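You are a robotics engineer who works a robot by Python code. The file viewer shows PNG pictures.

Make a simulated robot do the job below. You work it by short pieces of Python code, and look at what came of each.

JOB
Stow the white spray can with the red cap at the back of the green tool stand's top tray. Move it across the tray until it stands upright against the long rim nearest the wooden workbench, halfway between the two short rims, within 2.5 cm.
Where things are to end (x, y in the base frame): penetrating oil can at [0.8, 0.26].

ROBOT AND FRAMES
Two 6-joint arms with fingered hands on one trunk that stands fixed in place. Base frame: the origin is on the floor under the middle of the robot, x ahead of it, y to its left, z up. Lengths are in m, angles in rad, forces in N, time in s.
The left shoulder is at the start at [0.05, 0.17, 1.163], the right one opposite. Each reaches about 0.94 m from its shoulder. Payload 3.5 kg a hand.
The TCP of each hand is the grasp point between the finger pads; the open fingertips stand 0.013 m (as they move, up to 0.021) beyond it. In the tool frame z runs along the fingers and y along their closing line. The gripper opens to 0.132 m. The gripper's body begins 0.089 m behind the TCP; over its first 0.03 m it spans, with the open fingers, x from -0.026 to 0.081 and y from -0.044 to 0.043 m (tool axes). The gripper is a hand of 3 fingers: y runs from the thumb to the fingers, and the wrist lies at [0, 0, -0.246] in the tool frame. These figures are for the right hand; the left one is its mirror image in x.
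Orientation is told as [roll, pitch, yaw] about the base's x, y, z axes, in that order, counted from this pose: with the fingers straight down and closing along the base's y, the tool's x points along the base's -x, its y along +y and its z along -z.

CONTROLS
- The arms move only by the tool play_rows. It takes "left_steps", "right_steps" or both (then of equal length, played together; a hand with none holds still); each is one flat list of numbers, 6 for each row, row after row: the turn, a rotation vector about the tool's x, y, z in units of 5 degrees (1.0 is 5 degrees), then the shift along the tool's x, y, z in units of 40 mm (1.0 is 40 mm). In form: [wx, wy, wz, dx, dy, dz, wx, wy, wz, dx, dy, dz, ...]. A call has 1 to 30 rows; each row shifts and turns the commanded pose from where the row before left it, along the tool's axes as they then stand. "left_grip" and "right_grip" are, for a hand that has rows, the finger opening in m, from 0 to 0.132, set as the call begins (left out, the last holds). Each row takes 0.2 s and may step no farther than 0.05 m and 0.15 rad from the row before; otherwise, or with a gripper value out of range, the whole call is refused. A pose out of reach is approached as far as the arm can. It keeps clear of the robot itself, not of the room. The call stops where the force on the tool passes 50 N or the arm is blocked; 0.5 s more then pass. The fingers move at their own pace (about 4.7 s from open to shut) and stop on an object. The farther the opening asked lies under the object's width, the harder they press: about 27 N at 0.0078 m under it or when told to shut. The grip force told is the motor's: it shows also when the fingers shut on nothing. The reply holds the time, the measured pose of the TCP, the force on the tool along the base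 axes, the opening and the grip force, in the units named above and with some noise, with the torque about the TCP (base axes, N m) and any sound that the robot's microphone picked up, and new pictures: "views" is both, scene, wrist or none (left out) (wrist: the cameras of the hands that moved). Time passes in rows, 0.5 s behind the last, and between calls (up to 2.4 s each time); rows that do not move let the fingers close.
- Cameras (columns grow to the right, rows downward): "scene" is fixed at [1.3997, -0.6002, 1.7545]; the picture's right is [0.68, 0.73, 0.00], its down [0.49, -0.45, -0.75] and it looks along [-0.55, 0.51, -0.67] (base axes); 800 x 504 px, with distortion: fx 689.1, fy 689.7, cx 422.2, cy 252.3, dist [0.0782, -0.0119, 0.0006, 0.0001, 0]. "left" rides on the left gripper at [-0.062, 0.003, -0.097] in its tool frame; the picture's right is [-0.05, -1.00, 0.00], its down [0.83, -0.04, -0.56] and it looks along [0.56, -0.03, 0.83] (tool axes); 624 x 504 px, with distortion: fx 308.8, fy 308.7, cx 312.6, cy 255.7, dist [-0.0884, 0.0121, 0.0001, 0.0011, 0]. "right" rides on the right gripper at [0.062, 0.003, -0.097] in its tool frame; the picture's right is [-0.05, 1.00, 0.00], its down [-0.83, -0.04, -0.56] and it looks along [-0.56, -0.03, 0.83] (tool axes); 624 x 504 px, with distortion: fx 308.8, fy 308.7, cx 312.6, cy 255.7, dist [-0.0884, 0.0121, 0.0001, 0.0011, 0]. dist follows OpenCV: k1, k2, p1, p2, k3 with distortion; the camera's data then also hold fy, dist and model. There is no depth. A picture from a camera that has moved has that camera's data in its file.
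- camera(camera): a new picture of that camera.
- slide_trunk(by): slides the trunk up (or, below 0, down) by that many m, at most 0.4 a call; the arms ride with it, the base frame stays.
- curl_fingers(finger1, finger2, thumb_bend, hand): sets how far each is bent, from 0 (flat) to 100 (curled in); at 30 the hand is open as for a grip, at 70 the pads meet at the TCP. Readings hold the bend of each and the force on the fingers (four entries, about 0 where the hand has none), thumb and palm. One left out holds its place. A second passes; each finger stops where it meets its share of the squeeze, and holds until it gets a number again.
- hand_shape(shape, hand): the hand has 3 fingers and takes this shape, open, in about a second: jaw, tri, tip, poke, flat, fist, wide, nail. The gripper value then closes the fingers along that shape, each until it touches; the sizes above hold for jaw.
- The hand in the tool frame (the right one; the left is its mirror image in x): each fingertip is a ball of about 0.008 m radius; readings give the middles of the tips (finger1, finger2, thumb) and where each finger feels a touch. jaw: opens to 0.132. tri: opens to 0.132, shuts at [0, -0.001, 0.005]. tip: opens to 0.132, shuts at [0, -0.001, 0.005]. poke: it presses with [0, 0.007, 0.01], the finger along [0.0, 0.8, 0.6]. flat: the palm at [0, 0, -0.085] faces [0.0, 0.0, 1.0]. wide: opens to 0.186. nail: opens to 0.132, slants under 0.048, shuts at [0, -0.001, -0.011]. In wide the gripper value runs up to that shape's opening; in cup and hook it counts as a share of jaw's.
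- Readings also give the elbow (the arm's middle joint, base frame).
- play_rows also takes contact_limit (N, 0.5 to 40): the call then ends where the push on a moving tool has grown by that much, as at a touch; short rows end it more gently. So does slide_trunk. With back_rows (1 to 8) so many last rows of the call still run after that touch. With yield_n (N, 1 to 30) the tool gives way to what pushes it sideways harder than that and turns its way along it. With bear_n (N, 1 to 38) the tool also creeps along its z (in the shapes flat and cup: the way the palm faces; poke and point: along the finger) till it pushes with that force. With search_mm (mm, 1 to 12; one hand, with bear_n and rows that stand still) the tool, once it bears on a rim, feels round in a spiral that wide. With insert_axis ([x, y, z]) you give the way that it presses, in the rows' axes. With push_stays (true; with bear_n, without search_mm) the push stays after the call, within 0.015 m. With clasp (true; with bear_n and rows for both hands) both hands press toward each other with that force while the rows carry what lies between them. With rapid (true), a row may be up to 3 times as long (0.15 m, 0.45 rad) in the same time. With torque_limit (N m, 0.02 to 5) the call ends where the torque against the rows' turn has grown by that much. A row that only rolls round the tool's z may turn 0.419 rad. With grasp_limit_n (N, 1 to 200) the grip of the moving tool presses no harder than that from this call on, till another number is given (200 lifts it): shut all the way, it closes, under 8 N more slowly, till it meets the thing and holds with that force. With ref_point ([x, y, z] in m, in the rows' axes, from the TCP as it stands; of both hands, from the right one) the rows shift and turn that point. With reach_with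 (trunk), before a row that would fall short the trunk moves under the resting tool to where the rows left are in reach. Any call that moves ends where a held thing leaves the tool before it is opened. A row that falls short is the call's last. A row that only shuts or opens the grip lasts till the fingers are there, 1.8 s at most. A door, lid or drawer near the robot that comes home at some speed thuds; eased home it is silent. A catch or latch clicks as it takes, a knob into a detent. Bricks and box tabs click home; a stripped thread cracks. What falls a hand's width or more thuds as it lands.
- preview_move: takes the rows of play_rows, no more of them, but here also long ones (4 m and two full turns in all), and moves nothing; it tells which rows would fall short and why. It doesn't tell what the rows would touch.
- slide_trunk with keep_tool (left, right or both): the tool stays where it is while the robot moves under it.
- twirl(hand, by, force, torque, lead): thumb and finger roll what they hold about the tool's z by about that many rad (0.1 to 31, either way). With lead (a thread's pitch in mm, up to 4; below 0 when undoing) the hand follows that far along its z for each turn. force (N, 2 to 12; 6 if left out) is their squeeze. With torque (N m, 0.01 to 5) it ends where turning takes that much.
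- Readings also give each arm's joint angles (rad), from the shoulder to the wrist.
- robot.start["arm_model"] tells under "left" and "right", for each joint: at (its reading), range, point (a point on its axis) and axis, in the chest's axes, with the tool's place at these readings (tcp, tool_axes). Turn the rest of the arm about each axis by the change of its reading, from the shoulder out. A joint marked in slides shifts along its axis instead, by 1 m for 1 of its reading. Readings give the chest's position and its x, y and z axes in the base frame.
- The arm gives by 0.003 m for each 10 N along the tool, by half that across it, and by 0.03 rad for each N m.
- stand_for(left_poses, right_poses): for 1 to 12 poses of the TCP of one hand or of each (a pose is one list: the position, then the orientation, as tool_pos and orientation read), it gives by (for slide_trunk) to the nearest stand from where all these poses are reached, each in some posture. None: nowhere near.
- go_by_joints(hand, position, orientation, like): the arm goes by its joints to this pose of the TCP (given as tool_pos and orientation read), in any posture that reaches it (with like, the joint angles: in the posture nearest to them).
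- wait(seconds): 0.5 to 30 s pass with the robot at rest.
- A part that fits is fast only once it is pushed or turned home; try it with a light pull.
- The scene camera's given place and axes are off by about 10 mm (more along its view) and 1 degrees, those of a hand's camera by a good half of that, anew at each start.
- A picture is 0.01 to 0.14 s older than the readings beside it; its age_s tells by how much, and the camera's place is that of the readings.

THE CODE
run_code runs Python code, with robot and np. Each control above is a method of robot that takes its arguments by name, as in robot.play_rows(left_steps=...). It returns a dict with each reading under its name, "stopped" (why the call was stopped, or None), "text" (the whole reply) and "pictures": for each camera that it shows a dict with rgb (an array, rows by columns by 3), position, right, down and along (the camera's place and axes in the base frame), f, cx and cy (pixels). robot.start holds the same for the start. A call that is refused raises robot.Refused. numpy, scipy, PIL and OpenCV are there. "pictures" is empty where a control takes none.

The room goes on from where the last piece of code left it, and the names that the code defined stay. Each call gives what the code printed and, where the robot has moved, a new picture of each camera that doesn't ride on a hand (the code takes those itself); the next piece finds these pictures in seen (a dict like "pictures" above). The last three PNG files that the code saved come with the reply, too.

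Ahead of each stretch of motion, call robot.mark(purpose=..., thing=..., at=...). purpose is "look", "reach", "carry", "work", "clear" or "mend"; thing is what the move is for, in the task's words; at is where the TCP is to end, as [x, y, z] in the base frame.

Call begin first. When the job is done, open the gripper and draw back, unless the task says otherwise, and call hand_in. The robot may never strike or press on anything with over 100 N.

Request:
begin()

```text
The code runs in /workdir/runs/start0.
time: 0.0
left_tool_pos: [0.5626, 0.3648, 1.1044]
left_orientation: [-0.001, 0.0, 0.0]
left_wrist_force: [0.2, 0.6, -0.6]
left_wrist_torque: [-0.04, 0.02, 0.04]
left_opening: 0.1319
left_grip_force: 0.1
left_shape: jaw
left_bend: [30.0, 30.0, 30.0]
left_finger forces: [0.0, 0.0, 0.1, 0.0, 0.1, 0.0]
left_fingertips: [[-0.0117, 0.0739, 0.0047], [0.0117, 0.0739, 0.0052], [0.0, -0.076, 0.0041]]
left_joint angles: [0.365, 1.904, 0.0, 0.159, 0.0, -1.904, 1.206]
left_elbow: [0.4765, 0.3336, 1.3204]
right_tool_pos: [0.5455, -0.1201, 1.0508]
right_orientation: [0.0, 0.002, 0.0]
right_wrist_force: [-0.9, 0.3, -0.2]
right_wrist_torque: [-0.01, 0.03, -0.01]
right_opening: 0.132
right_grip_force: 0.1
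right_shape: jaw
right_bend: [30.0, 30.0, 30.0]
right_finger forces: [0.0, 0.1, 0.1, 0.0, 0.1, 0.1]
right_fingertips: [[0.0116, 0.074, 0.0043], [-0.0127, 0.0742, 0.0051], [-0.0003, -0.0746, 0.0037]]
right_joint angles: [-0.099, 1.838, 0.0, 0.094, 0.0, -1.838, -1.471]
right_elbow: [0.448, -0.1309, 1.2709]
trunk travel left (down, up): [-0.648, 0.062]
chest position: [0.0011, 0.0004, 1.163]
chest axes: [[1.0, 0.0, -0.0009], [0.0, 1.0, -0.0003], [0.0009, 0.0003, 1.0]]
at 0 s; pictures: scene
```

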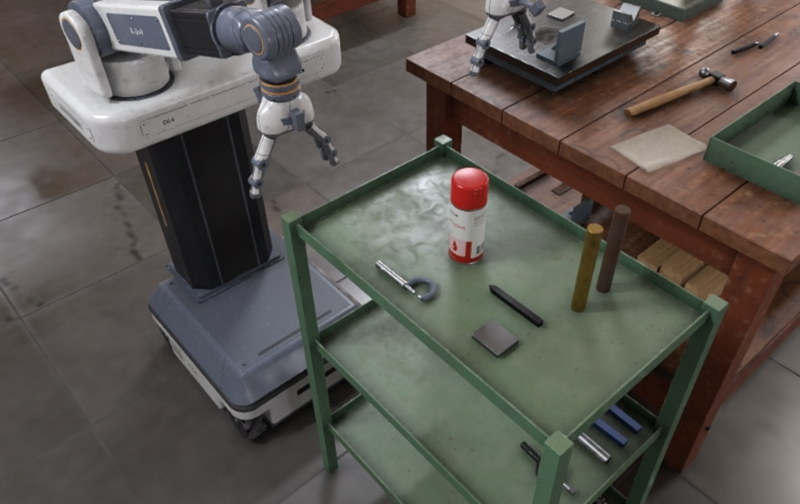

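```python
from PIL import Image
import cv2, json
print({k:(v if k not in('pictures','text','arm_model') else '...') for k,v in robot.start.items()})
P={}
for c in ['scene','left','right']:
    r=robot.camera(camera=c)
    P[c]=r['pictures'][c]
    print(c,{k:v for k,v in P[c].items() if k!='rgb'})
    im=Image.fromarray(P[c]['rgb']); im.resize((im.width*2,im.height*2),Image.LANCZOS).save(c+'0.png')
print(robot.start['arm_model'])
```

```text
{'stopped': None, 'text': '...', 'time': 0.0, 'left_tool_pos': [0.5626, 0.3648, 1.1044], 'left_orientation': [-0.001, 0.0, 0.0], 'left_wrist_force': [0.2, 0.6, -0.6], 'left_wrist_torque': [-0.04, 0.02, 0.04], 'left_opening': 0.1319, 'left_grip_force': 0.1, 'left_shape': 'jaw', 'left_bend': [30.0, 30.0, 30.0], 'left_finger forces': [0.0, 0.0, 0.1, 0.0, 0.1, 0.0], 'left_fingertips': [[-0.0117, 0.0739, 0.0047], [0.0117, 0.0739, 0.0052], [0.0, -0.076, 0.0041]], 'left_joint angles': [0.365, 1.904, 0.0, 0.159, 0.0, -1.904, 1.206], 'left_elbow': [0.4765, 0.3336, 1.3204], 'right_tool_pos': [0.5455, -0.1201, 1.0508], 'right_orientation': [0.0, 0.002, 0.0], 'right_wrist_force': [-0.9, 0.3, -0.2], 'right_wrist_torque': [-0.01, 0.03, -0.01], 'right_opening': 0.132, 'right_grip_force': 0.1, 'right_shape': 'jaw', 'right_bend': [30.0, 30.0, 30.0], 'right_finger forces': [0.0, 0.1, 0.1, 0.0, 0.1, 0.1], 'right_fingertips': [[0.0116, 0.074, 0.0043], [-0.0127, 0.0742, 0.0051], [-0.0003, -0.0746, 0.0037]], 'right_joint angles': [-0.099, 1.838, 0.0, 0.094, 0.0, -1.838, -1.471], 'right_elbow': [0.448, -0.1309, 1.2709], 'trunk travel left (down, up)': [-0.648, 0.062], 'chest position': [0.0011, 0.0004, 1.163], 'chest axes': [[1.0, 0.0, -0.0009], [0.0, 1.0, -0.0003], [0.0009, 0.0003, 1.0]], 'pictures': '...', 'arm_model': '...'}
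scene {'position': array([ 1.3997, -0.6002,  1.7545]), 'right': array([0.6806, 0.7327, 0.    ]), 'down': array([ 0.4877, -0.453 , -0.7462]), 'along': array([-0.5468,  0.5079, -0.6657]), 'f': 689.1, 'cx': 422.2, 'cy': 252.3, 'fy': 689.7, 'dist': array([ 0.0782, -0.0119,  0.0006,  0.0001,  0.    ]), 'model': 'radial', 'age_s': 0.023}
left {'position': array([0.6243, 0.369 , 1.2023]), 'right': array([ 5.170e-02, -9.986e-01,  5.000e-04]), 'down': array([-0.8294, -0.0427,  0.557 ]), 'along': array([-0.5563, -0.0292, -0.8305]), 'f': 308.8, 'cx': 312.6, 'cy': 255.7, 'fy': 308.7, 'dist': array([-0.0884,  0.0121,  0.0001,  0.0011,  0.    ]), 'model': 'radial', 'age_s': 0.025}
right {'position': array([ 0.4824, -0.1186,  1.1484]), 'right': array([ 5.160e-02,  9.986e-01, -9.000e-04]), 'down': array([ 0.8313, -0.0424,  0.5541]), 'along': array([ 0.5534, -0.0294, -0.8324]), 'f': 308.8, 'cx': 312.6, 'cy': 255.7, 'fy': 308.7, 'dist': array([-0.0884,  0.0121,  0.0001,  0.0011,  0.    ]), 'model': 'radial', 'age_s': 0.049}
{'left': {'at': [0.36442, 1.90363, 0.00017, 0.159, 0.0, -1.90328, 1.20655], 'range': [[-1.8675, 1.8675], [0.66323, 2.40855], [0.0, 0.0], [0.0, 0.27925], [-2.86234, 2.86234], [-2.00713, 2.00713], [-3.00197, 3.00197]], 'point': [[0.049, 0.1697, -0.1292], [0.0489, 0.1696, 0.0008], [0.3138, 0.2706, 0.0991], [0.4718, 0.3309, 0.1578], [0.4718, 0.3309, 0.1578], [0.5601, 0.3646, 0.1905], [0.5601, 0.3646, 0.1255]], 'axis': [[-0.0009, -0.0003, 1.0], [0.3564, -0.9344, 0.0], [0.0, 0.0, 0.0], [0.8828, 0.3367, 0.3276], [-0.8828, -0.3367, -0.3276], [0.3564, -0.9343, 0.0], [-0.0011, -0.0004, 1.0]], 'slides': [False, False, False, True, False, False, False], 'tcp': [0.5603, 0.3647, -0.0558], 'tool_axes': [[-1.0, -0.0001, -0.0011], [-0.0001, 1.0, 0.0004], [0.0011, 0.0004, -1.0]]}, 'right':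 {'at': [-0.09948, 1.83731, 0.0, 0.09512, 0.0, -1.83731, -1.47131], 'range': [[-1.8675, 1.8675], [0.66323, 2.40855], [0.0, 0.0], [0.0, 0.27925], [-2.86234, 2.86234], [-2.00713, 2.00713], [-3.00197, 3.00197]], 'point': [[0.049, -0.1703, -0.1293], [0.0489, -0.1704, 0.0007], [0.3368, -0.1417, 0.08], [0.4472, -0.1306, 0.1104], [0.4472, -0.1306, 0.1104], [0.5432, -0.1211, 0.1369], [0.5433, -0.1211, 0.0719]], 'axis': [[0.0009, 0.0003, -1.0], [0.0993, -0.9951, -0.0002], [0.0, 0.0, 0.0], [0.9597, 0.0957, 0.2643], [0.9597, 0.0957, 0.2643], [0.0993, -0.9951, -0.0002], [0.0009, 0.0003, -1.0]], 'slides': [False, False, False, True, False, False, False], 'tcp': [0.5434, -0.121, -0.1095], 'tool_axes': [[-1.0, 0.0, -0.0009], [0.0, 1.0, 0.0003], [0.0009, 0.0003, -1.0]]}}
at 0 s; pictures: scene0.png, left0.png, right0.png
```

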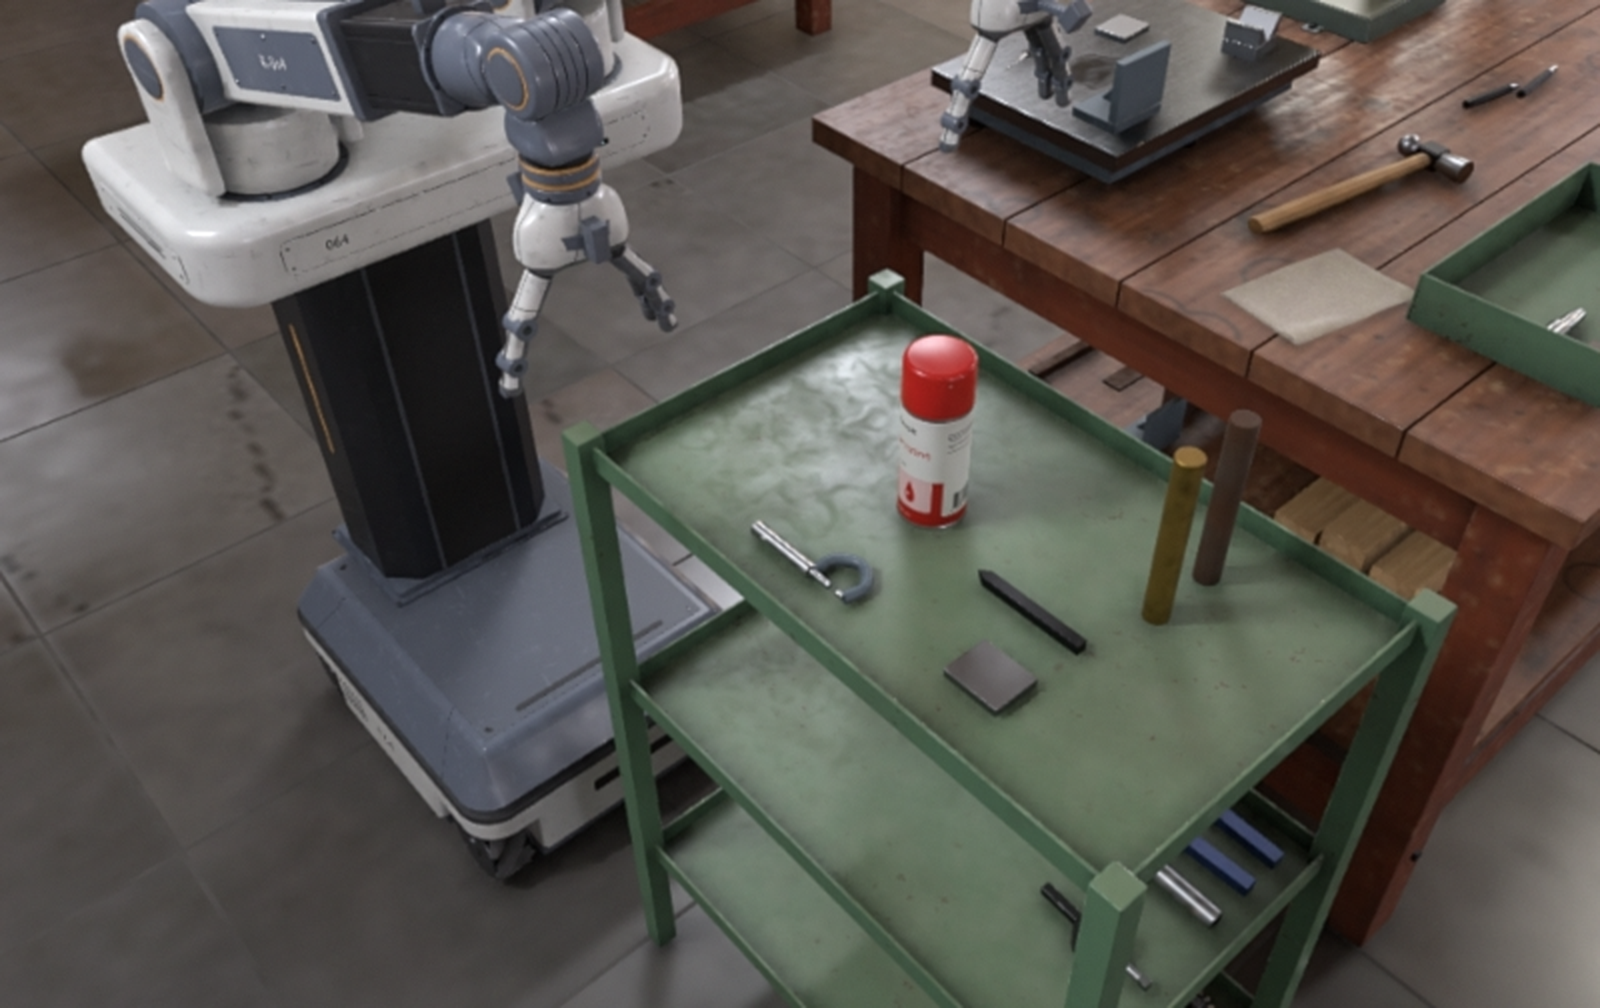

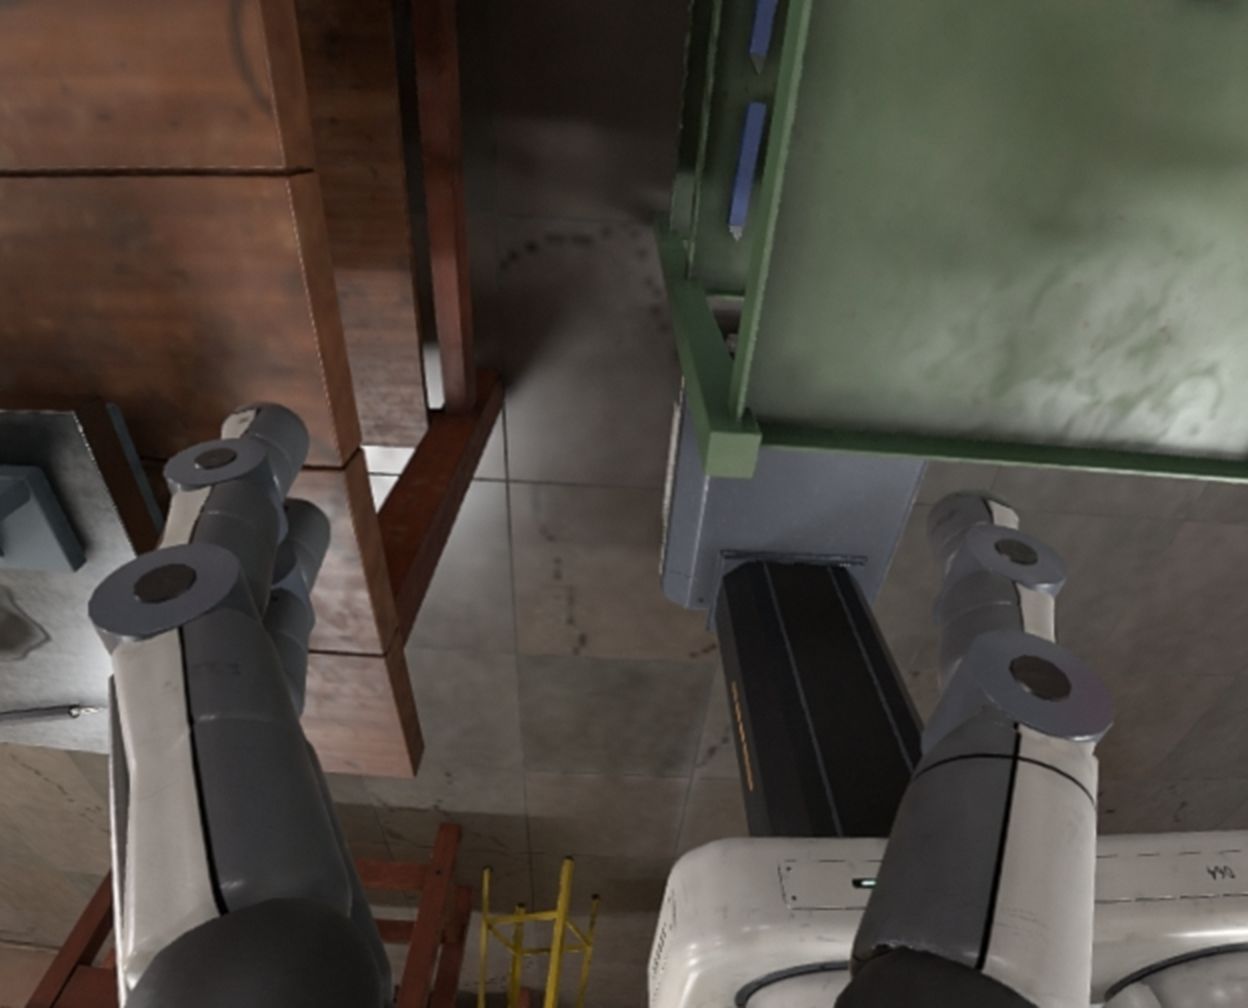

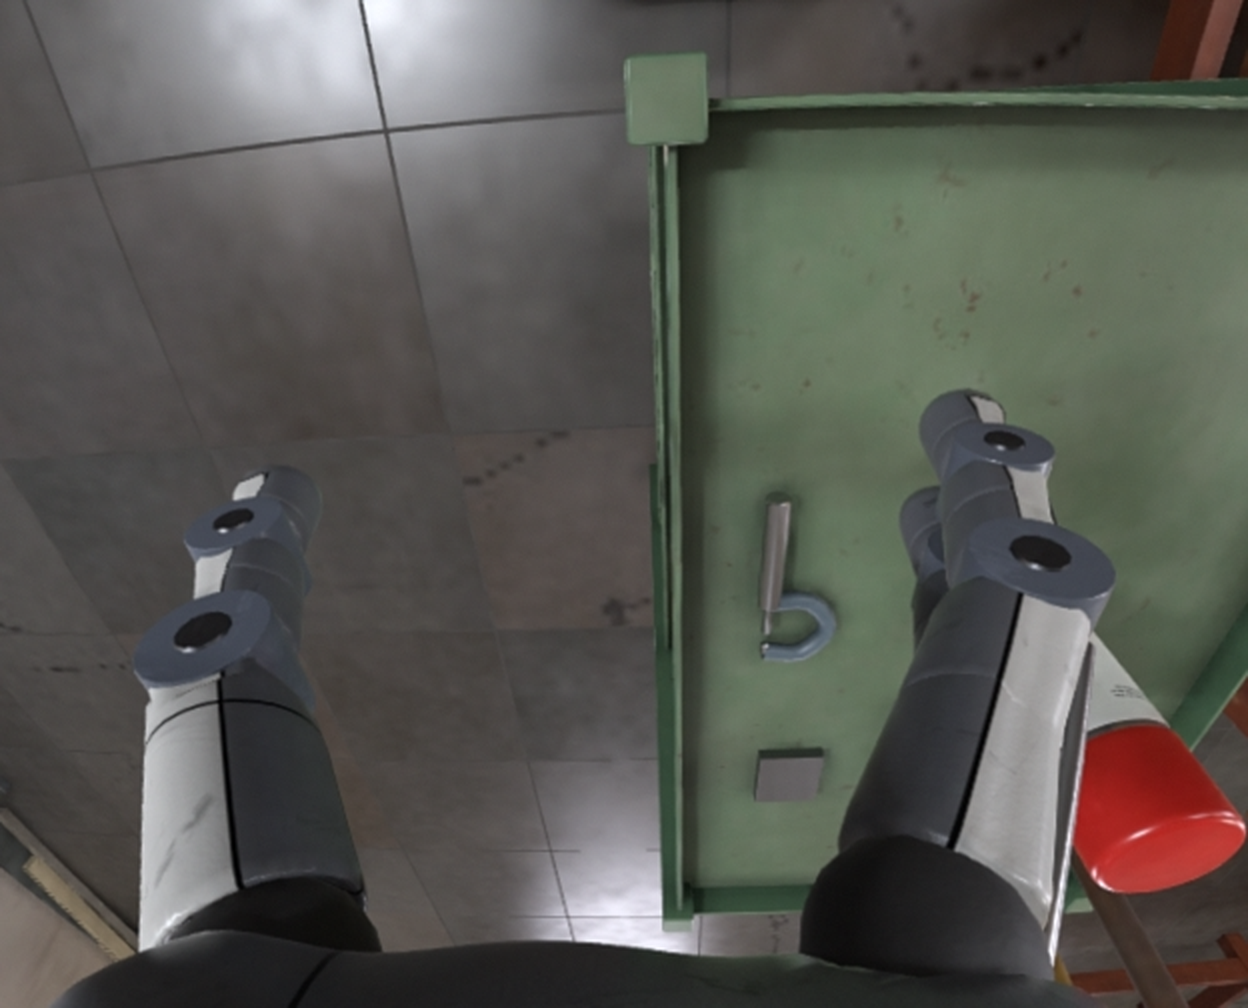

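```python
def K(p): return np.array([[p['f'],0,p['cx']],[0,p['fy'],p['cy']],[0,0,1.]])
def Rm(p): return np.stack([p['right'],p['down'],p['along']],1)
def ray(p,u,v):
    n=cv2.undistortPoints(np.array([[[u,v]]],float),K(p),np.array(p['dist']))[0,0]
    d=Rm(p)@np.array([n[0],n[1],1]); return np.array(p['position']),d/np.linalg.norm(d)
def proj(p,X):
    X=np.atleast_2d(np.array(X,float)); c=(X-p['position'])@Rm(p)
    return cv2.projectPoints(c,np.zeros(3),np.zeros(3),K(p),np.array(p['dist']))[0][:,0]
def tri(*rs):
    A=np.zeros((3,3));b=np.zeros(3)
    for o,d in rs:
        M=np.eye(3)-np.outer(d,d);A+=M;b+=M@o
    X=np.linalg.solve(A,b)
    return X,[np.linalg.norm(np.cross(X-o,d)) for o,d in rs]
def onz(p,u,v,z):
    o,d=ray(p,u,v); return o+d*(z-o[2])/d[2]
np.set_printoptions(precision=4,suppress=True)
S,L,R=P['scene'],P['left'],P['right']
h=lambda u,v:((u+.5)/2-.5,(v+.5)/2-.5)
print('A',tri(ray(S,*h(582,433)),ray(R,*h(666,97))))
print('B',tri(ray(S,*h(886,278)),ray(L,*h(731,453))))
print('C',tri(ray(S,*h(1117,884)),ray(R,*h(678,924))))
print('cap',tri(ray(S,*h(941,353)),ray(R,*h(1172,848))))
print('plate',tri(ray(S,*h(990,675)),ray(R,*h(789,779))))
print('mic end',tri(ray(S,*h(757,527)),ray(R,*h(779,498))))
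def crop(p,box,s,name):
    im=Image.fromarray(p['rgb']).crop(box); im.resize((im.width*s,im.height*s),Image.BICUBIC).save(name)
crop(S,(420,150,520,280),8,'c1.png')
crop(S,(520,170,740,340),5,'c2.png')
crop(R,(500,290,624,480),6,'c3.png')
# fingertips check
for nm in['left','right']:
    t=np.array(robot.start[nm+'_tool_pos'])
    for f in robot.start[nm+'_fingertips']:
        print(nm,proj(S,t+np.array(f)*[-1,1,-1])*2)
```

```text
A (array([ 0.4824, -0.0985,  0.9387]), [np.float64(0.009559073818846716), np.float64(0.009559073818846535)])
B (array([0.4842, 0.3104, 0.9361]), [np.float64(0.000889822605493548), np.float64(0.0008898226054935437)])
C (array([ 1.1238, -0.0936,  0.9014]), [np.float64(0.010242098704419224), np.float64(0.010242098704419248)])
cap (array([0.7436, 0.1133, 1.0437]), [np.float64(0.01979369181487622), np.float64(0.019793691814876297)])
plate (array([ 0.922 , -0.0042,  0.8798]), [np.float64(0.012572029826152907), np.float64(0.012572029826152981)])
mic end (array([ 0.6573, -0.0369,  0.8893]), [np.float64(0.014254556209254058), np.float64(0.014254556209254074)])
left [[1040.0224  127.1677]]
left [[1022.7391  119.918 ]]
left [[928.4535 172.0451]]
right [[637.8592 341.1345]]
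right [[654.7831 353.5718]]
right [[500.4405 417.0566]]
at 0 s; pictures: c1.png, c2.png, c3.png
```

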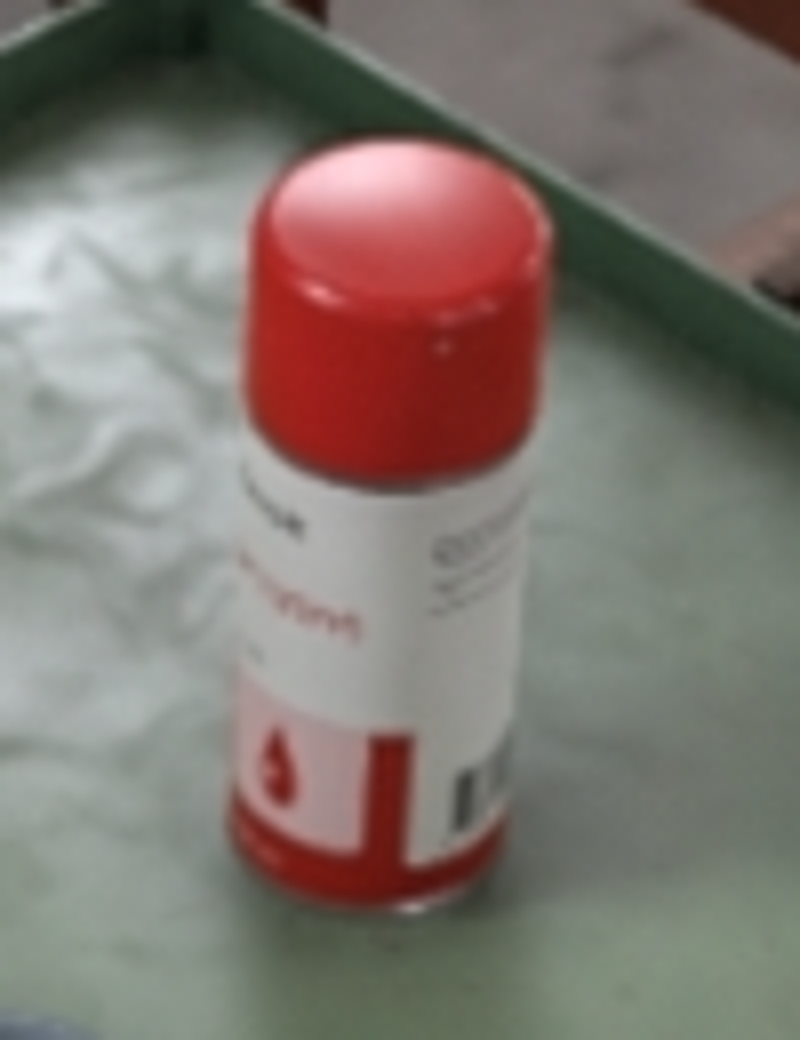

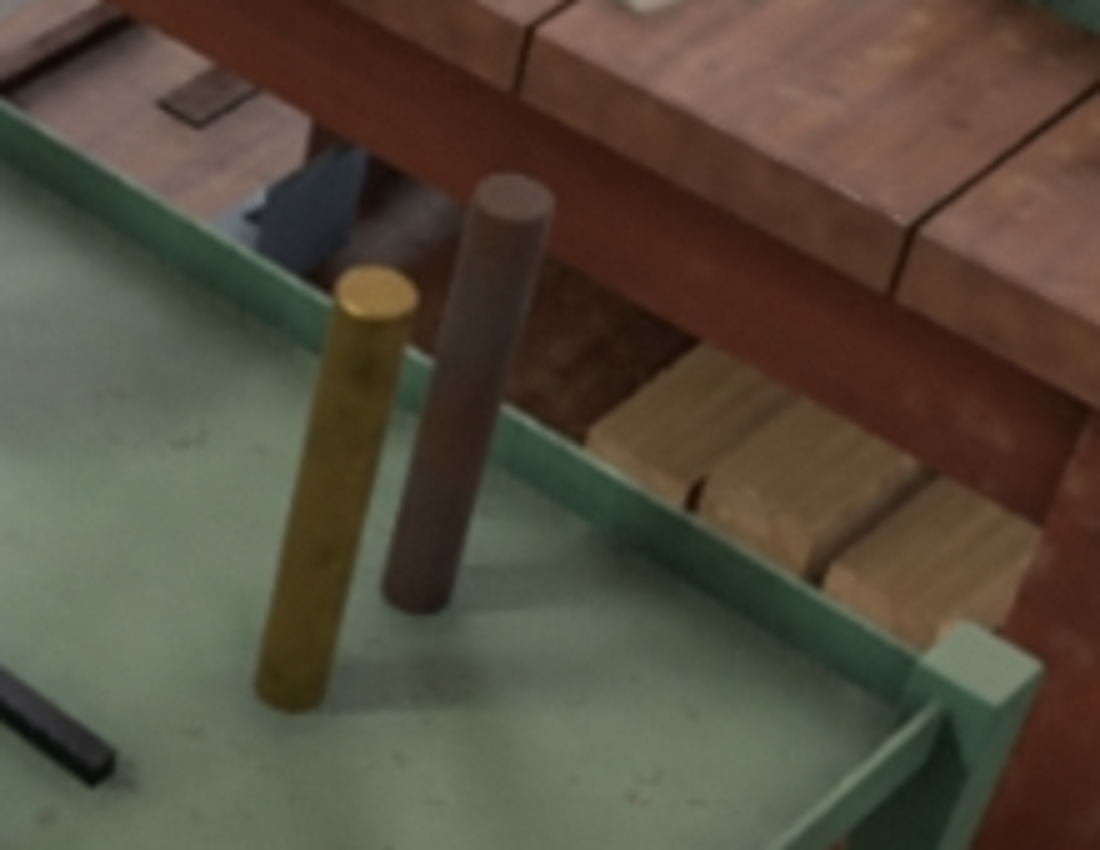

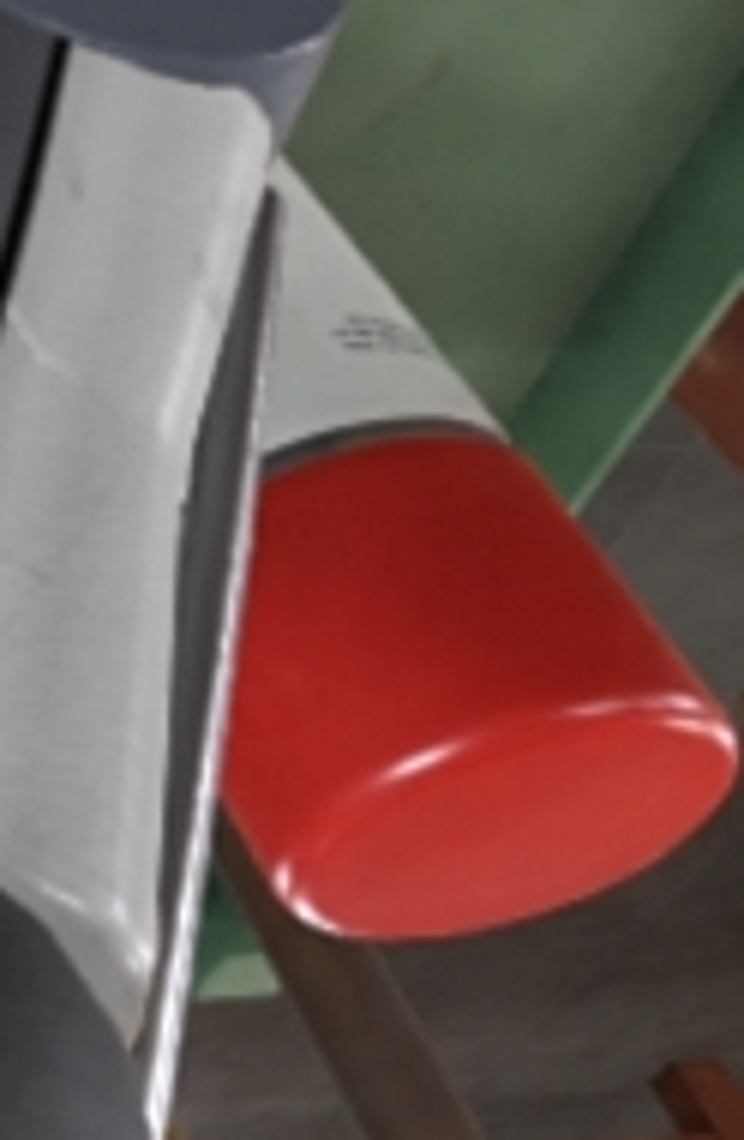

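```python
def mosaic(items,name,s=10,w=40,cols=4):
    from PIL import ImageDraw
    rows=(len(items)+cols-1)//cols
    M=Image.new('RGB',(cols*w*s,rows*w*s))
    for i,(p,u,v) in enumerate(items):
        im=Image.fromarray(p['rgb']).crop((u-w//2,v-w//2,u+w//2,v+w//2)).resize((w*s,w*s),Image.BICUBIC)
        im=im.point(lambda x:int(255*(x/255)**0.75))
        d=ImageDraw.Draw(im); d.text((3,3),f'{u-w//2},{v-w//2}',fill='yellow'); d.rectangle((0,0,w*s-1,w*s-1),outline='yellow')
        M.paste(im,((i%cols)*w*s,(i//cols)*w*s))
    M.save(name)
mosaic([(S,255,188),(S,330,155),(S,475,66),(S,528,42),(S,291,218),(S,443,141),(S,558,443),(S,716,303)],'c1.png')
mosaic([(R,333,50),(L,366,222),(R,339,455),(R,535,450),(R,395,388),(S,495,338),(R,390,265),(S,390,272)],'c2.png',s=6,w=60)
```

```text
at 0 s; pictures: c1.png, c2.png
```

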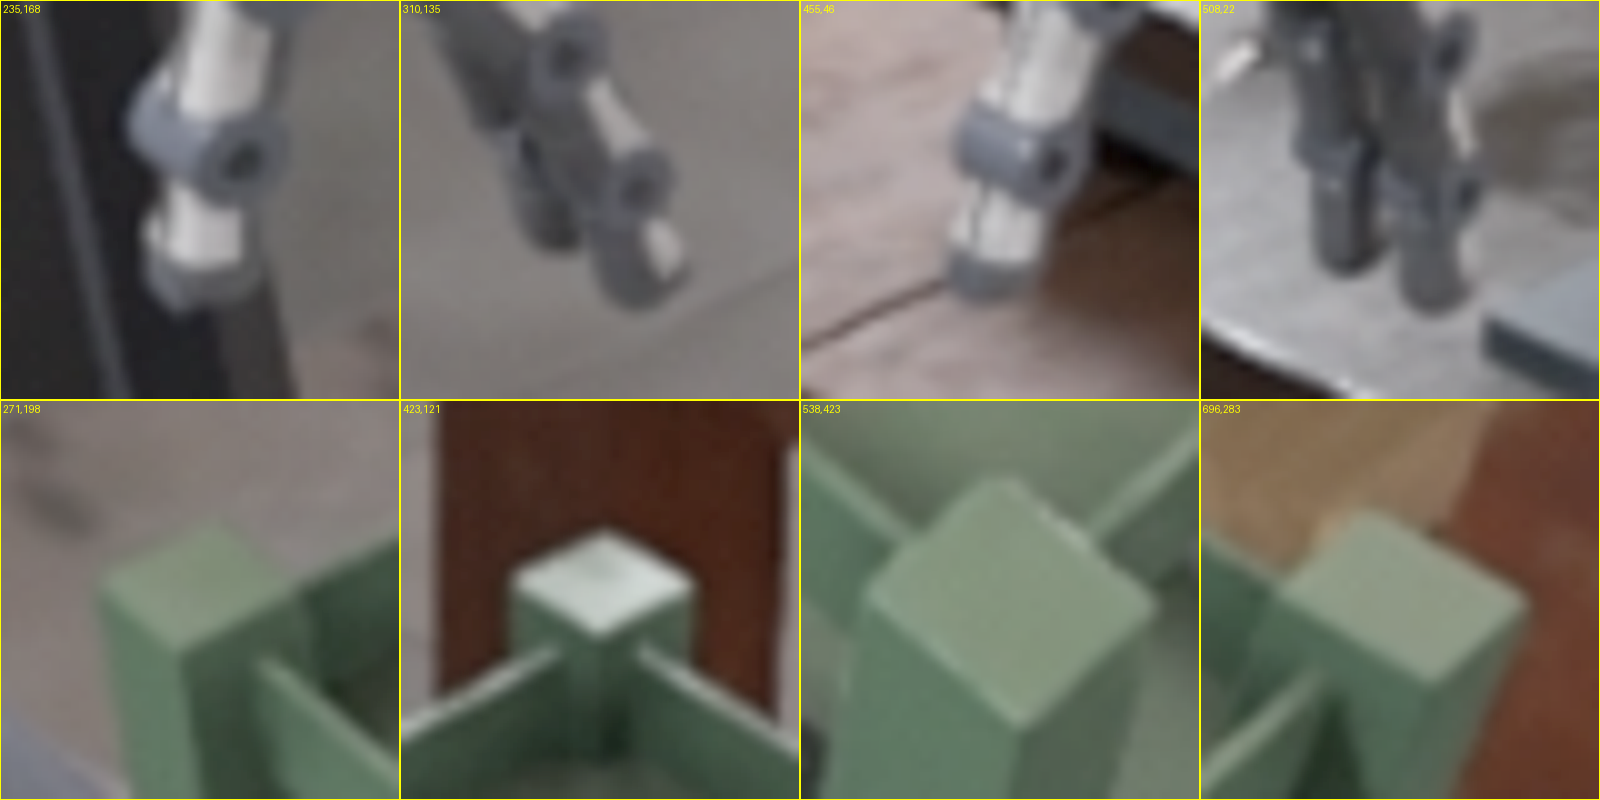

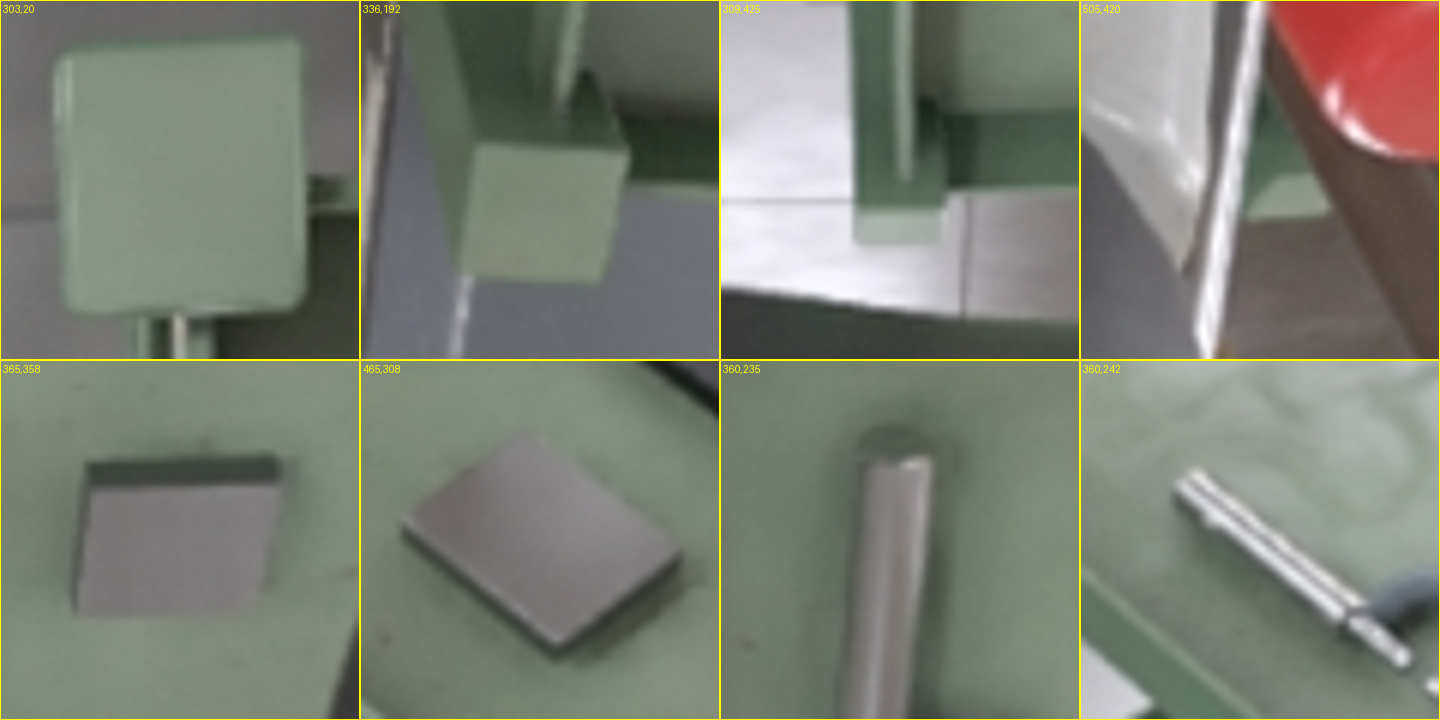

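```python
from scipy.optimize import least_squares
from scipy.spatial.transform import Rotation as Ro
def adj(p,x):
    q=dict(p);M=Ro.from_rotvec(x[3:6]).as_matrix()@Rm(p)
    q['position']=p['position']+x[:3];q['right'],q['down'],q['along']=M.T
    return q
tips={}
for nm in['left','right']:
    t=np.array(robot.start[nm+'_tool_pos'])
    tips[nm]=[t+[0,-.075,-.004],t+[.012,.074,-.005],t+[-.012,.074,-.005]]
tipobs={'right':[(255.2,194.2),(333.5,161.8),(325.3,156.2)],'left':[(474,72.2),(531.2,49.7),(522.7,45.8)]}
plR=np.array([(90,130),(281,123),(260,252),(77,256)])/6+(365,358)
plS=np.array([(43,163),(166,70),(322,190),(196,285)])/6+(465,308)
def posts(x):
    cx,cy,z,a,b,th=x[18:24];c,s=np.cos(th),np.sin(th)
    return [np.array([cx+c*i*a-s*j*b,cy+s*i*a+c*j*b,z]) for i,j in[(-1,-1),(-1,1),(1,-1),(1,1)]]
def res(x):
    s,l,r=adj(S,x[:6]),adj(L,x[6:12]),adj(R,x[12:18]);e=[]
    def ob(p,X,uv,sg): e.extend((proj(p,X)[0]-(np.array(uv)-.5))/sg)
    e.extend(x[:3]/.01);e.extend(x[3:6]/.017)
    for k in(6,12): e.extend(x[k:k+3]/.005);e.extend(x[k+3:k+6]/.009)
    for nm in tips:
        for X,uv in zip(tips[nm],tipobs[nm]): ob(s,X,uv,1.)
    A,B,C,D=posts(x)
    for X,uv in zip((A,B,C,D),[(290.8,217),(443.3,139.2),(559,442.8),(716,302.6)]): ob(s,X,uv,.5)
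    ob(r,A,(333.3,50),.7);ob(r,C,(338.8,462.8),.5);ob(r,D,(541.7,452.8),2);ob(l,B,(366.5,227.7),.5)
    for i in range(4):
        X=[x[25+2*i],x[26+2*i],x[24]];ob(s,X,plS[i],.7);ob(r,X,plR[i],.7)
    ob(s,x[33:36],(420+403/8,150+225/8),1);ob(r,x[33:36],(500+515/6,290+825/6),2)
    return np.array(e)
x0=np.r_[np.zeros(18),.8,.1,.92,.32,.2,0,.88,.9,-.03,.9,.02,.95,.02,.95,-.03,.74,.11,1.04]
o=least_squares(res,x0,x_scale=.01);x=o.x
sd=np.sqrt(np.diag(np.linalg.inv(o.jac.T@o.jac)))
print(o.cost,x[:18].reshape(3,6),x[18:],sd[18:],o.fun,sep='\n');print(posts(x))
S2,L2,R2=adj(S,x[:6]),adj(L,x[6:12]),adj(R,x[12:18]);xba=x
for z in(.86,.87,.88,.89): print(z,'can base',onz(S2,420+368/8-.5,150+808/8-.5,z),'rods',onz(S2,520+291/5-.5,170+688/5-.5,z),onz(S2,520+417/5-.5,170+590/5-.5,z))
```

```text
8.654152789811237
[[-0.0003  0.0075 -0.0118 -0.0091 -0.0111  0.0183]
 [ 0.0048 -0.0011 -0.0023 -0.0006 -0.0059  0.0016]
 [-0.0054  0.0059  0.0073 -0.0059 -0.0001  0.0003]]
[ 0.801   0.1009  0.8998  0.3292  0.2     0.0024  0.8733  0.8977 -0.0335
  0.8972  0.0157  0.9558  0.0172  0.9554 -0.0328  0.742   0.1057  1.0372]
[0.0024 0.0028 0.0032 0.0018 0.0011 0.004  0.0032 0.0026 0.0026 0.0025
 0.0028 0.0025 0.0029 0.0026 0.0027 0.0028 0.0031 0.0029]
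[-0.0275  0.7517 -1.1829 -0.5332 -0.6552  1.0753  0.9646 -0.2201 -0.4571
 -0.0632 -0.6511  0.1802 -1.0884  1.1767  1.4691 -0.6518 -0.0121  0.0342
  0.2294 -0.4105 -0.0484  0.297  -0.4658  0.1251  0.2595 -0.7373  0.1252
  0.3938  0.1485  0.0523  0.0711 -0.2543  0.0878  0.1639  0.0726  0.617
 -0.3396 -0.5986  0.088  -0.1013  0.0995  0.3798 -0.4415 -0.9593  0.0303
 -0.1156 -0.2917 -0.2634  0.09    0.5764 -0.2503  0.3763  0.3332  0.0339
  0.5953 -0.2073 -0.5494 -0.7322  0.1477 -0.1563 -0.1915 -0.0557 -0.2667
  0.7069  0.5376  0.2505]
[array([ 0.4723, -0.0999,  0.8998]), array([0.4714, 0.3001, 0.8998]), array([ 1.1307, -0.0984,  0.8998]), array([1.1297, 0.3017, 0.8998])]
0.86 can base [0.7347 0.1138 0.86  ] rods [0.9682 0.1568 0.86  ] [0.9677 0.2278 0.86  ]
0.87 can base [0.7422 0.1058 0.87  ] rods [0.9731 0.1483 0.87  ] [0.9726 0.2185 0.87  ]
0.88 can base [0.7497 0.0978 0.88  ] rods [0.978  0.1398 0.88  ] [0.9775 0.2092 0.88  ]
0.89 can base [0.7573 0.0898 0.89  ] rods [0.9829 0.1313 0.89  ] [0.9824 0.1999 0.89  ]
at 0 s; pictures: none, as the robot has not moved
```

```python
from PIL import ImageDraw
def circ(c,r,z,n=72):
    a=np.linspace(0,2*np.pi,n);return np.c_[c[0]+r*np.cos(a),c[1]+r*np.sin(a),np.full(n,z)]
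def overlay(p,box,s,curves,name):
    im=Image.fromarray(p['rgb']).crop(box);im=im.resize((im.width*s,im.height*s),Image.BICUBIC);d=ImageDraw.Draw(im)
    for c in curves:
        uv=(proj(p,c)+.5-box[:2])*s;d.line([tuple(q) for q in uv],fill='cyan',width=1)
    im.save(name)
can=np.array([.741,.1065])
overlay(S2,(420,150,520,280),8,[circ(can,.033,z) for z in(.867,.985,1.037)],'c1.png')
print('bench corner',tri(ray(S2,*h(813,119)),ray(L2,*h(415,777))))
print('bench seam',tri(ray(S2,*h(1004,221)),ray(L2,*h(343,468))))
for nm,uv,z in[('plate corner',(1112,160),.9),('angle',(1120,130),.9),('hammer',(1252,225),.86),('cloth',(1296,344),.85),('tray',(1410,318),.85)]: print(nm,onz(S2,*h(*uv),z))
R0=np.diag([-1.,1,-1])
def ori(rpy): return Ro.from_euler('xyz',rpy).as_matrix()@R0
def rows_from(p,Rc,poses):
    out=[]
    for q,Q in poses:
        out+=list(Ro.from_matrix(Rc.T@Q).as_rotvec()/np.radians(5))+list(Rc.T@(q-p)/.04);p,Rc=q,Q
    return [float(v) for v in out]
def bez(pts,t):
    pts=[np.array(q,float) for q in pts]
    while len(pts)>1: pts=[a*(1-t)+b*t for a,b in zip(pts,pts[1:])]
    return pts[0]
def slerp(A,B,t): return A@Ro.from_rotvec(Ro.from_matrix(A.T@B).as_rotvec()*t).as_matrix()
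ease=lambda t:t*t*(3-2*t)
rpyG=[0,-np.radians(63),-np.radians(30)];RG=ori(rpyG);print(RG)
G=np.r_[can,.955];pre=G-.10*RG[:,2]
p0=np.array(robot.start['left_tool_pos']);Rs=ori(robot.start['left_orientation'])
n=14;poses=[(bez([p0,pre-.06*RG[:,2],pre],ease(i/n)),slerp(Rs,RG,ease(i/n))) for i in range(1,n+1)]
for q,Q in poses:
    w=q-.246*Q[:,2];th=q+Q@[0,-.075,.004]
    print(q,round(np.linalg.norm(w-[.05,.17,1.163]),3),'thumb',th,round(np.linalg.norm(th[:2]-can),3))
rows=rows_from(p0,Rs,poses+[(G,RG),(np.array([.8,.265,.965]),RG),(np.array([.8,.265,.955])-.13*RG[:,2],RG)])
print(robot.preview_move(left_steps=rows))
```

```text
bench corner (array([0.0585, 0.5507, 0.8429]), [np.float64(0.0018735860243210155), np.float64(0.0018735860243210636)])
bench seam (array([0.4245, 0.5424, 0.8529]), [np.float64(0.00020677585355977844), np.float64(0.00020677585355957239)])
plate corner [0.4676 0.6838 0.9   ]
angle [0.4245 0.7501 0.9   ]
hammer [0.639  0.7458 0.86  ]
cloth [0.8094 0.5945 0.85  ]
tray [0.8642 0.7269 0.85  ]
[[-0.3932  0.5     0.7716]
 [ 0.227   0.866  -0.4455]
 [-0.891  -0.     -0.454 ]]
[0.5642 0.3594 1.1022] 0.575 thumb [0.5637 0.2844 1.0986] 0.251
[0.5687 0.3446 1.096 ] 0.564 thumb [0.5669 0.2695 1.0933] 0.239
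[0.5755 0.3229 1.087 ] 0.547 thumb [0.5716 0.2479 1.0853] 0.221
[0.584  0.2969 1.0759] 0.526 thumb [0.5775 0.2221 1.0756] 0.2
[0.5939 0.2694 1.0639] 0.504 thumb [0.5841 0.1949 1.0647] 0.18
[0.6045 0.2424 1.0516] 0.483 thumb [0.591  0.1686 1.0534] 0.162
[0.6154 0.2179 1.04  ] 0.464 thumb [0.598  0.1448 1.0422] 0.148
[0.6261 0.1969 1.0295] 0.448 thumb [0.6048 0.1249 1.0317] 0.137
[0.6361 0.1803 1.0205] 0.438 thumb [0.6112 0.1094 1.0222] 0.13
[0.6451 0.1679 1.0131] 0.433 thumb [0.617  0.0983 1.0141] 0.124
[0.6528 0.1596 1.0075] 0.432 thumb [0.622  0.0911 1.0076] 0.12
[0.6587 0.1545 1.0036] 0.433 thumb [0.6259 0.0869 1.0027] 0.117
[0.6625 0.1519 1.0012] 0.436 thumb [0.6285 0.0849 0.9996] 0.115
[0.6638 0.1511 1.0004] 0.437 thumb [0.6294 0.0843 0.9986] 0.114
{'stopped': None, 'text': 'every row is in reach\nleft fingertips at the last pose, as now bent (base frame): [[0.744, 0.382, 1.024], [0.735, 0.388, 1.002], [0.664, 0.256, 1.013]]', 'every row is in reach': '', 'left fingertips at the last pose, as now bent (base frame)': [[0.744, 0.382, 1.024], [0.735, 0.388, 1.002], [0.664, 0.256, 1.013]], 'pictures': {}}
at 0 s; pictures: scene, c1.png
```

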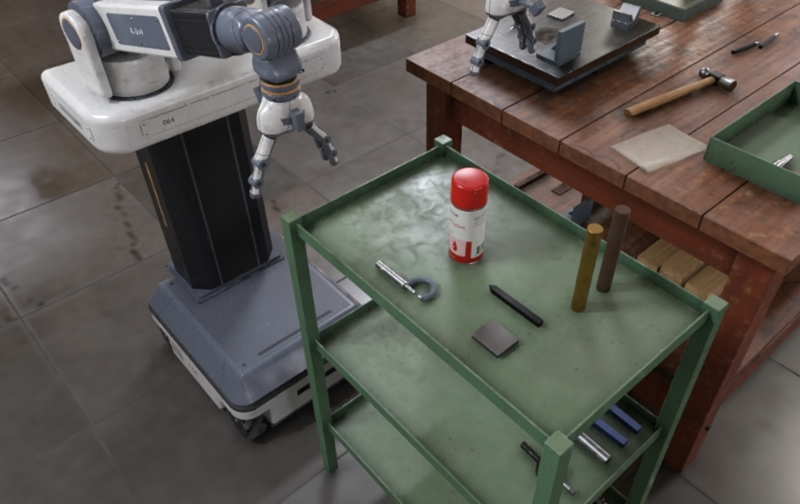

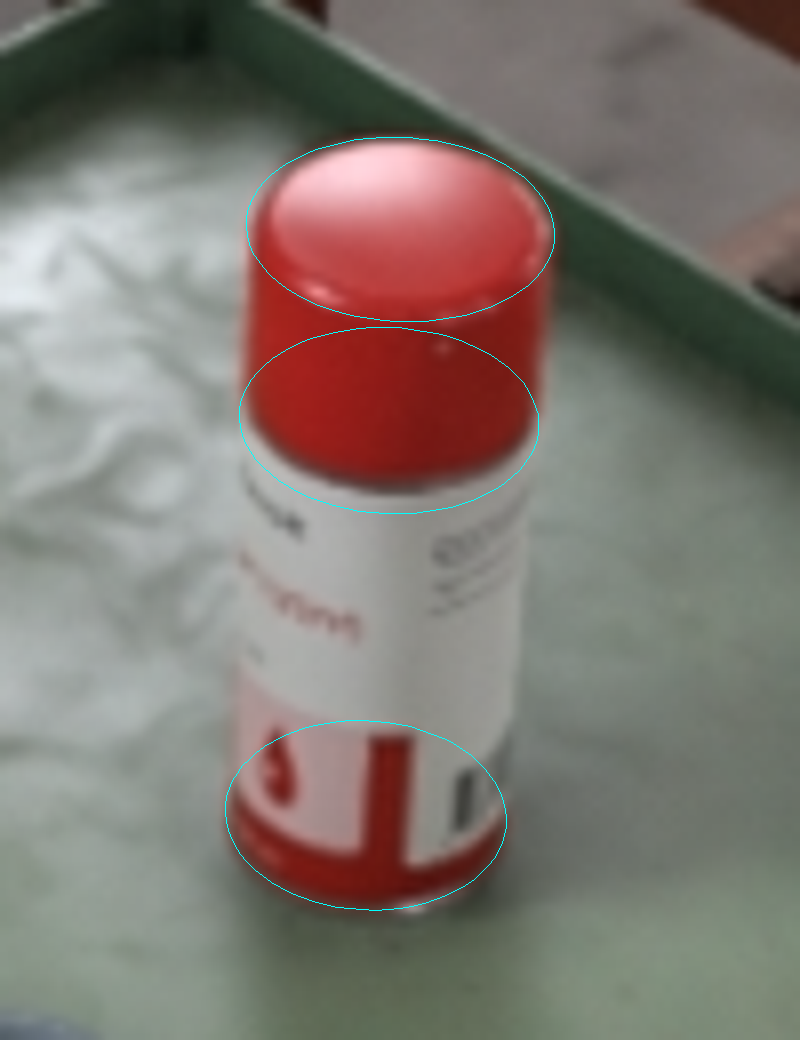

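```python
robot.mark(purpose="reach",thing="white spray can with the red cap",at=[float(v) for v in G])
r=robot.play_rows(left_steps=rows_from(p0,Rs,poses),views="both")
print(r['text'])
cur=(pre.copy(),RG.copy())
L1=r['pictures']['left'];S1=r['pictures']['scene'];r1=r
overlay(L1,(0,0,624,504),2,[circ(can,.033,z) for z in(.867,.992,1.037)],'c1.png')
```

```text
time: 4.0
left_tool_pos: [0.6618, 0.1521, 1.0018]
left_orientation: [-0.002, -1.093, -0.52]
left_wrist_force: [-0.4, -1.0, 0.6]
left_wrist_torque: [0.01, 0.01, 0.01]
left_opening: 0.1319
left_grip_force: 0.1
left_shape: jaw
left_bend: [30.0, 30.0, 30.0]
left_finger forces: [0.1, 0.0, 0.0, 0.1, 0.1, 0.0]
left_fingertips: [[-0.0117, 0.0739, 0.0047], [0.0117, 0.0739, 0.0052], [0.0, -0.076, 0.0041]]
left_joint angles: [0.211, 1.463, 0.0, 0.014, 0.997, -0.789, 0.351]
left_elbow: [0.3739, 0.2389, 1.1273]
right_tool_pos: [0.5457, -0.1206, 1.0507]
right_orientation: [0.0, 0.002, 0.0]
right_wrist_force: [0.1, -0.2, 0.8]
right_wrist_torque: [-0.02, 0.03, 0.04]
right_opening: 0.132
right_grip_force: 0.0
right_shape: jaw
right_bend: [30.0, 30.0, 30.0]
right_finger forces: [0.1, 0.0, 0.0, 0.0, 0.0, 0.0]
right_fingertips: [[0.0116, 0.074, 0.0043], [-0.0127, 0.0742, 0.0051], [-0.0003, -0.0746, 0.0037]]
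right_joint angles: [-0.099, 1.836, 0.0, 0.096, 0.0, -1.838, -1.471]
right_elbow: [0.4484, -0.1318, 1.2739]
left joints allow a turn about the tool's z of: [3.316, -2.618]
trunk travel left (down, up): [-0.648, 0.062]
chest position: [0.0009, 0.0002, 1.163]
chest axes: [[1.0, 0.0, -0.0008], [0.0, 1.0, -0.0001], [0.0008, 0.0001, 1.0]]
at 4 s; pictures: scene, c1.png
```

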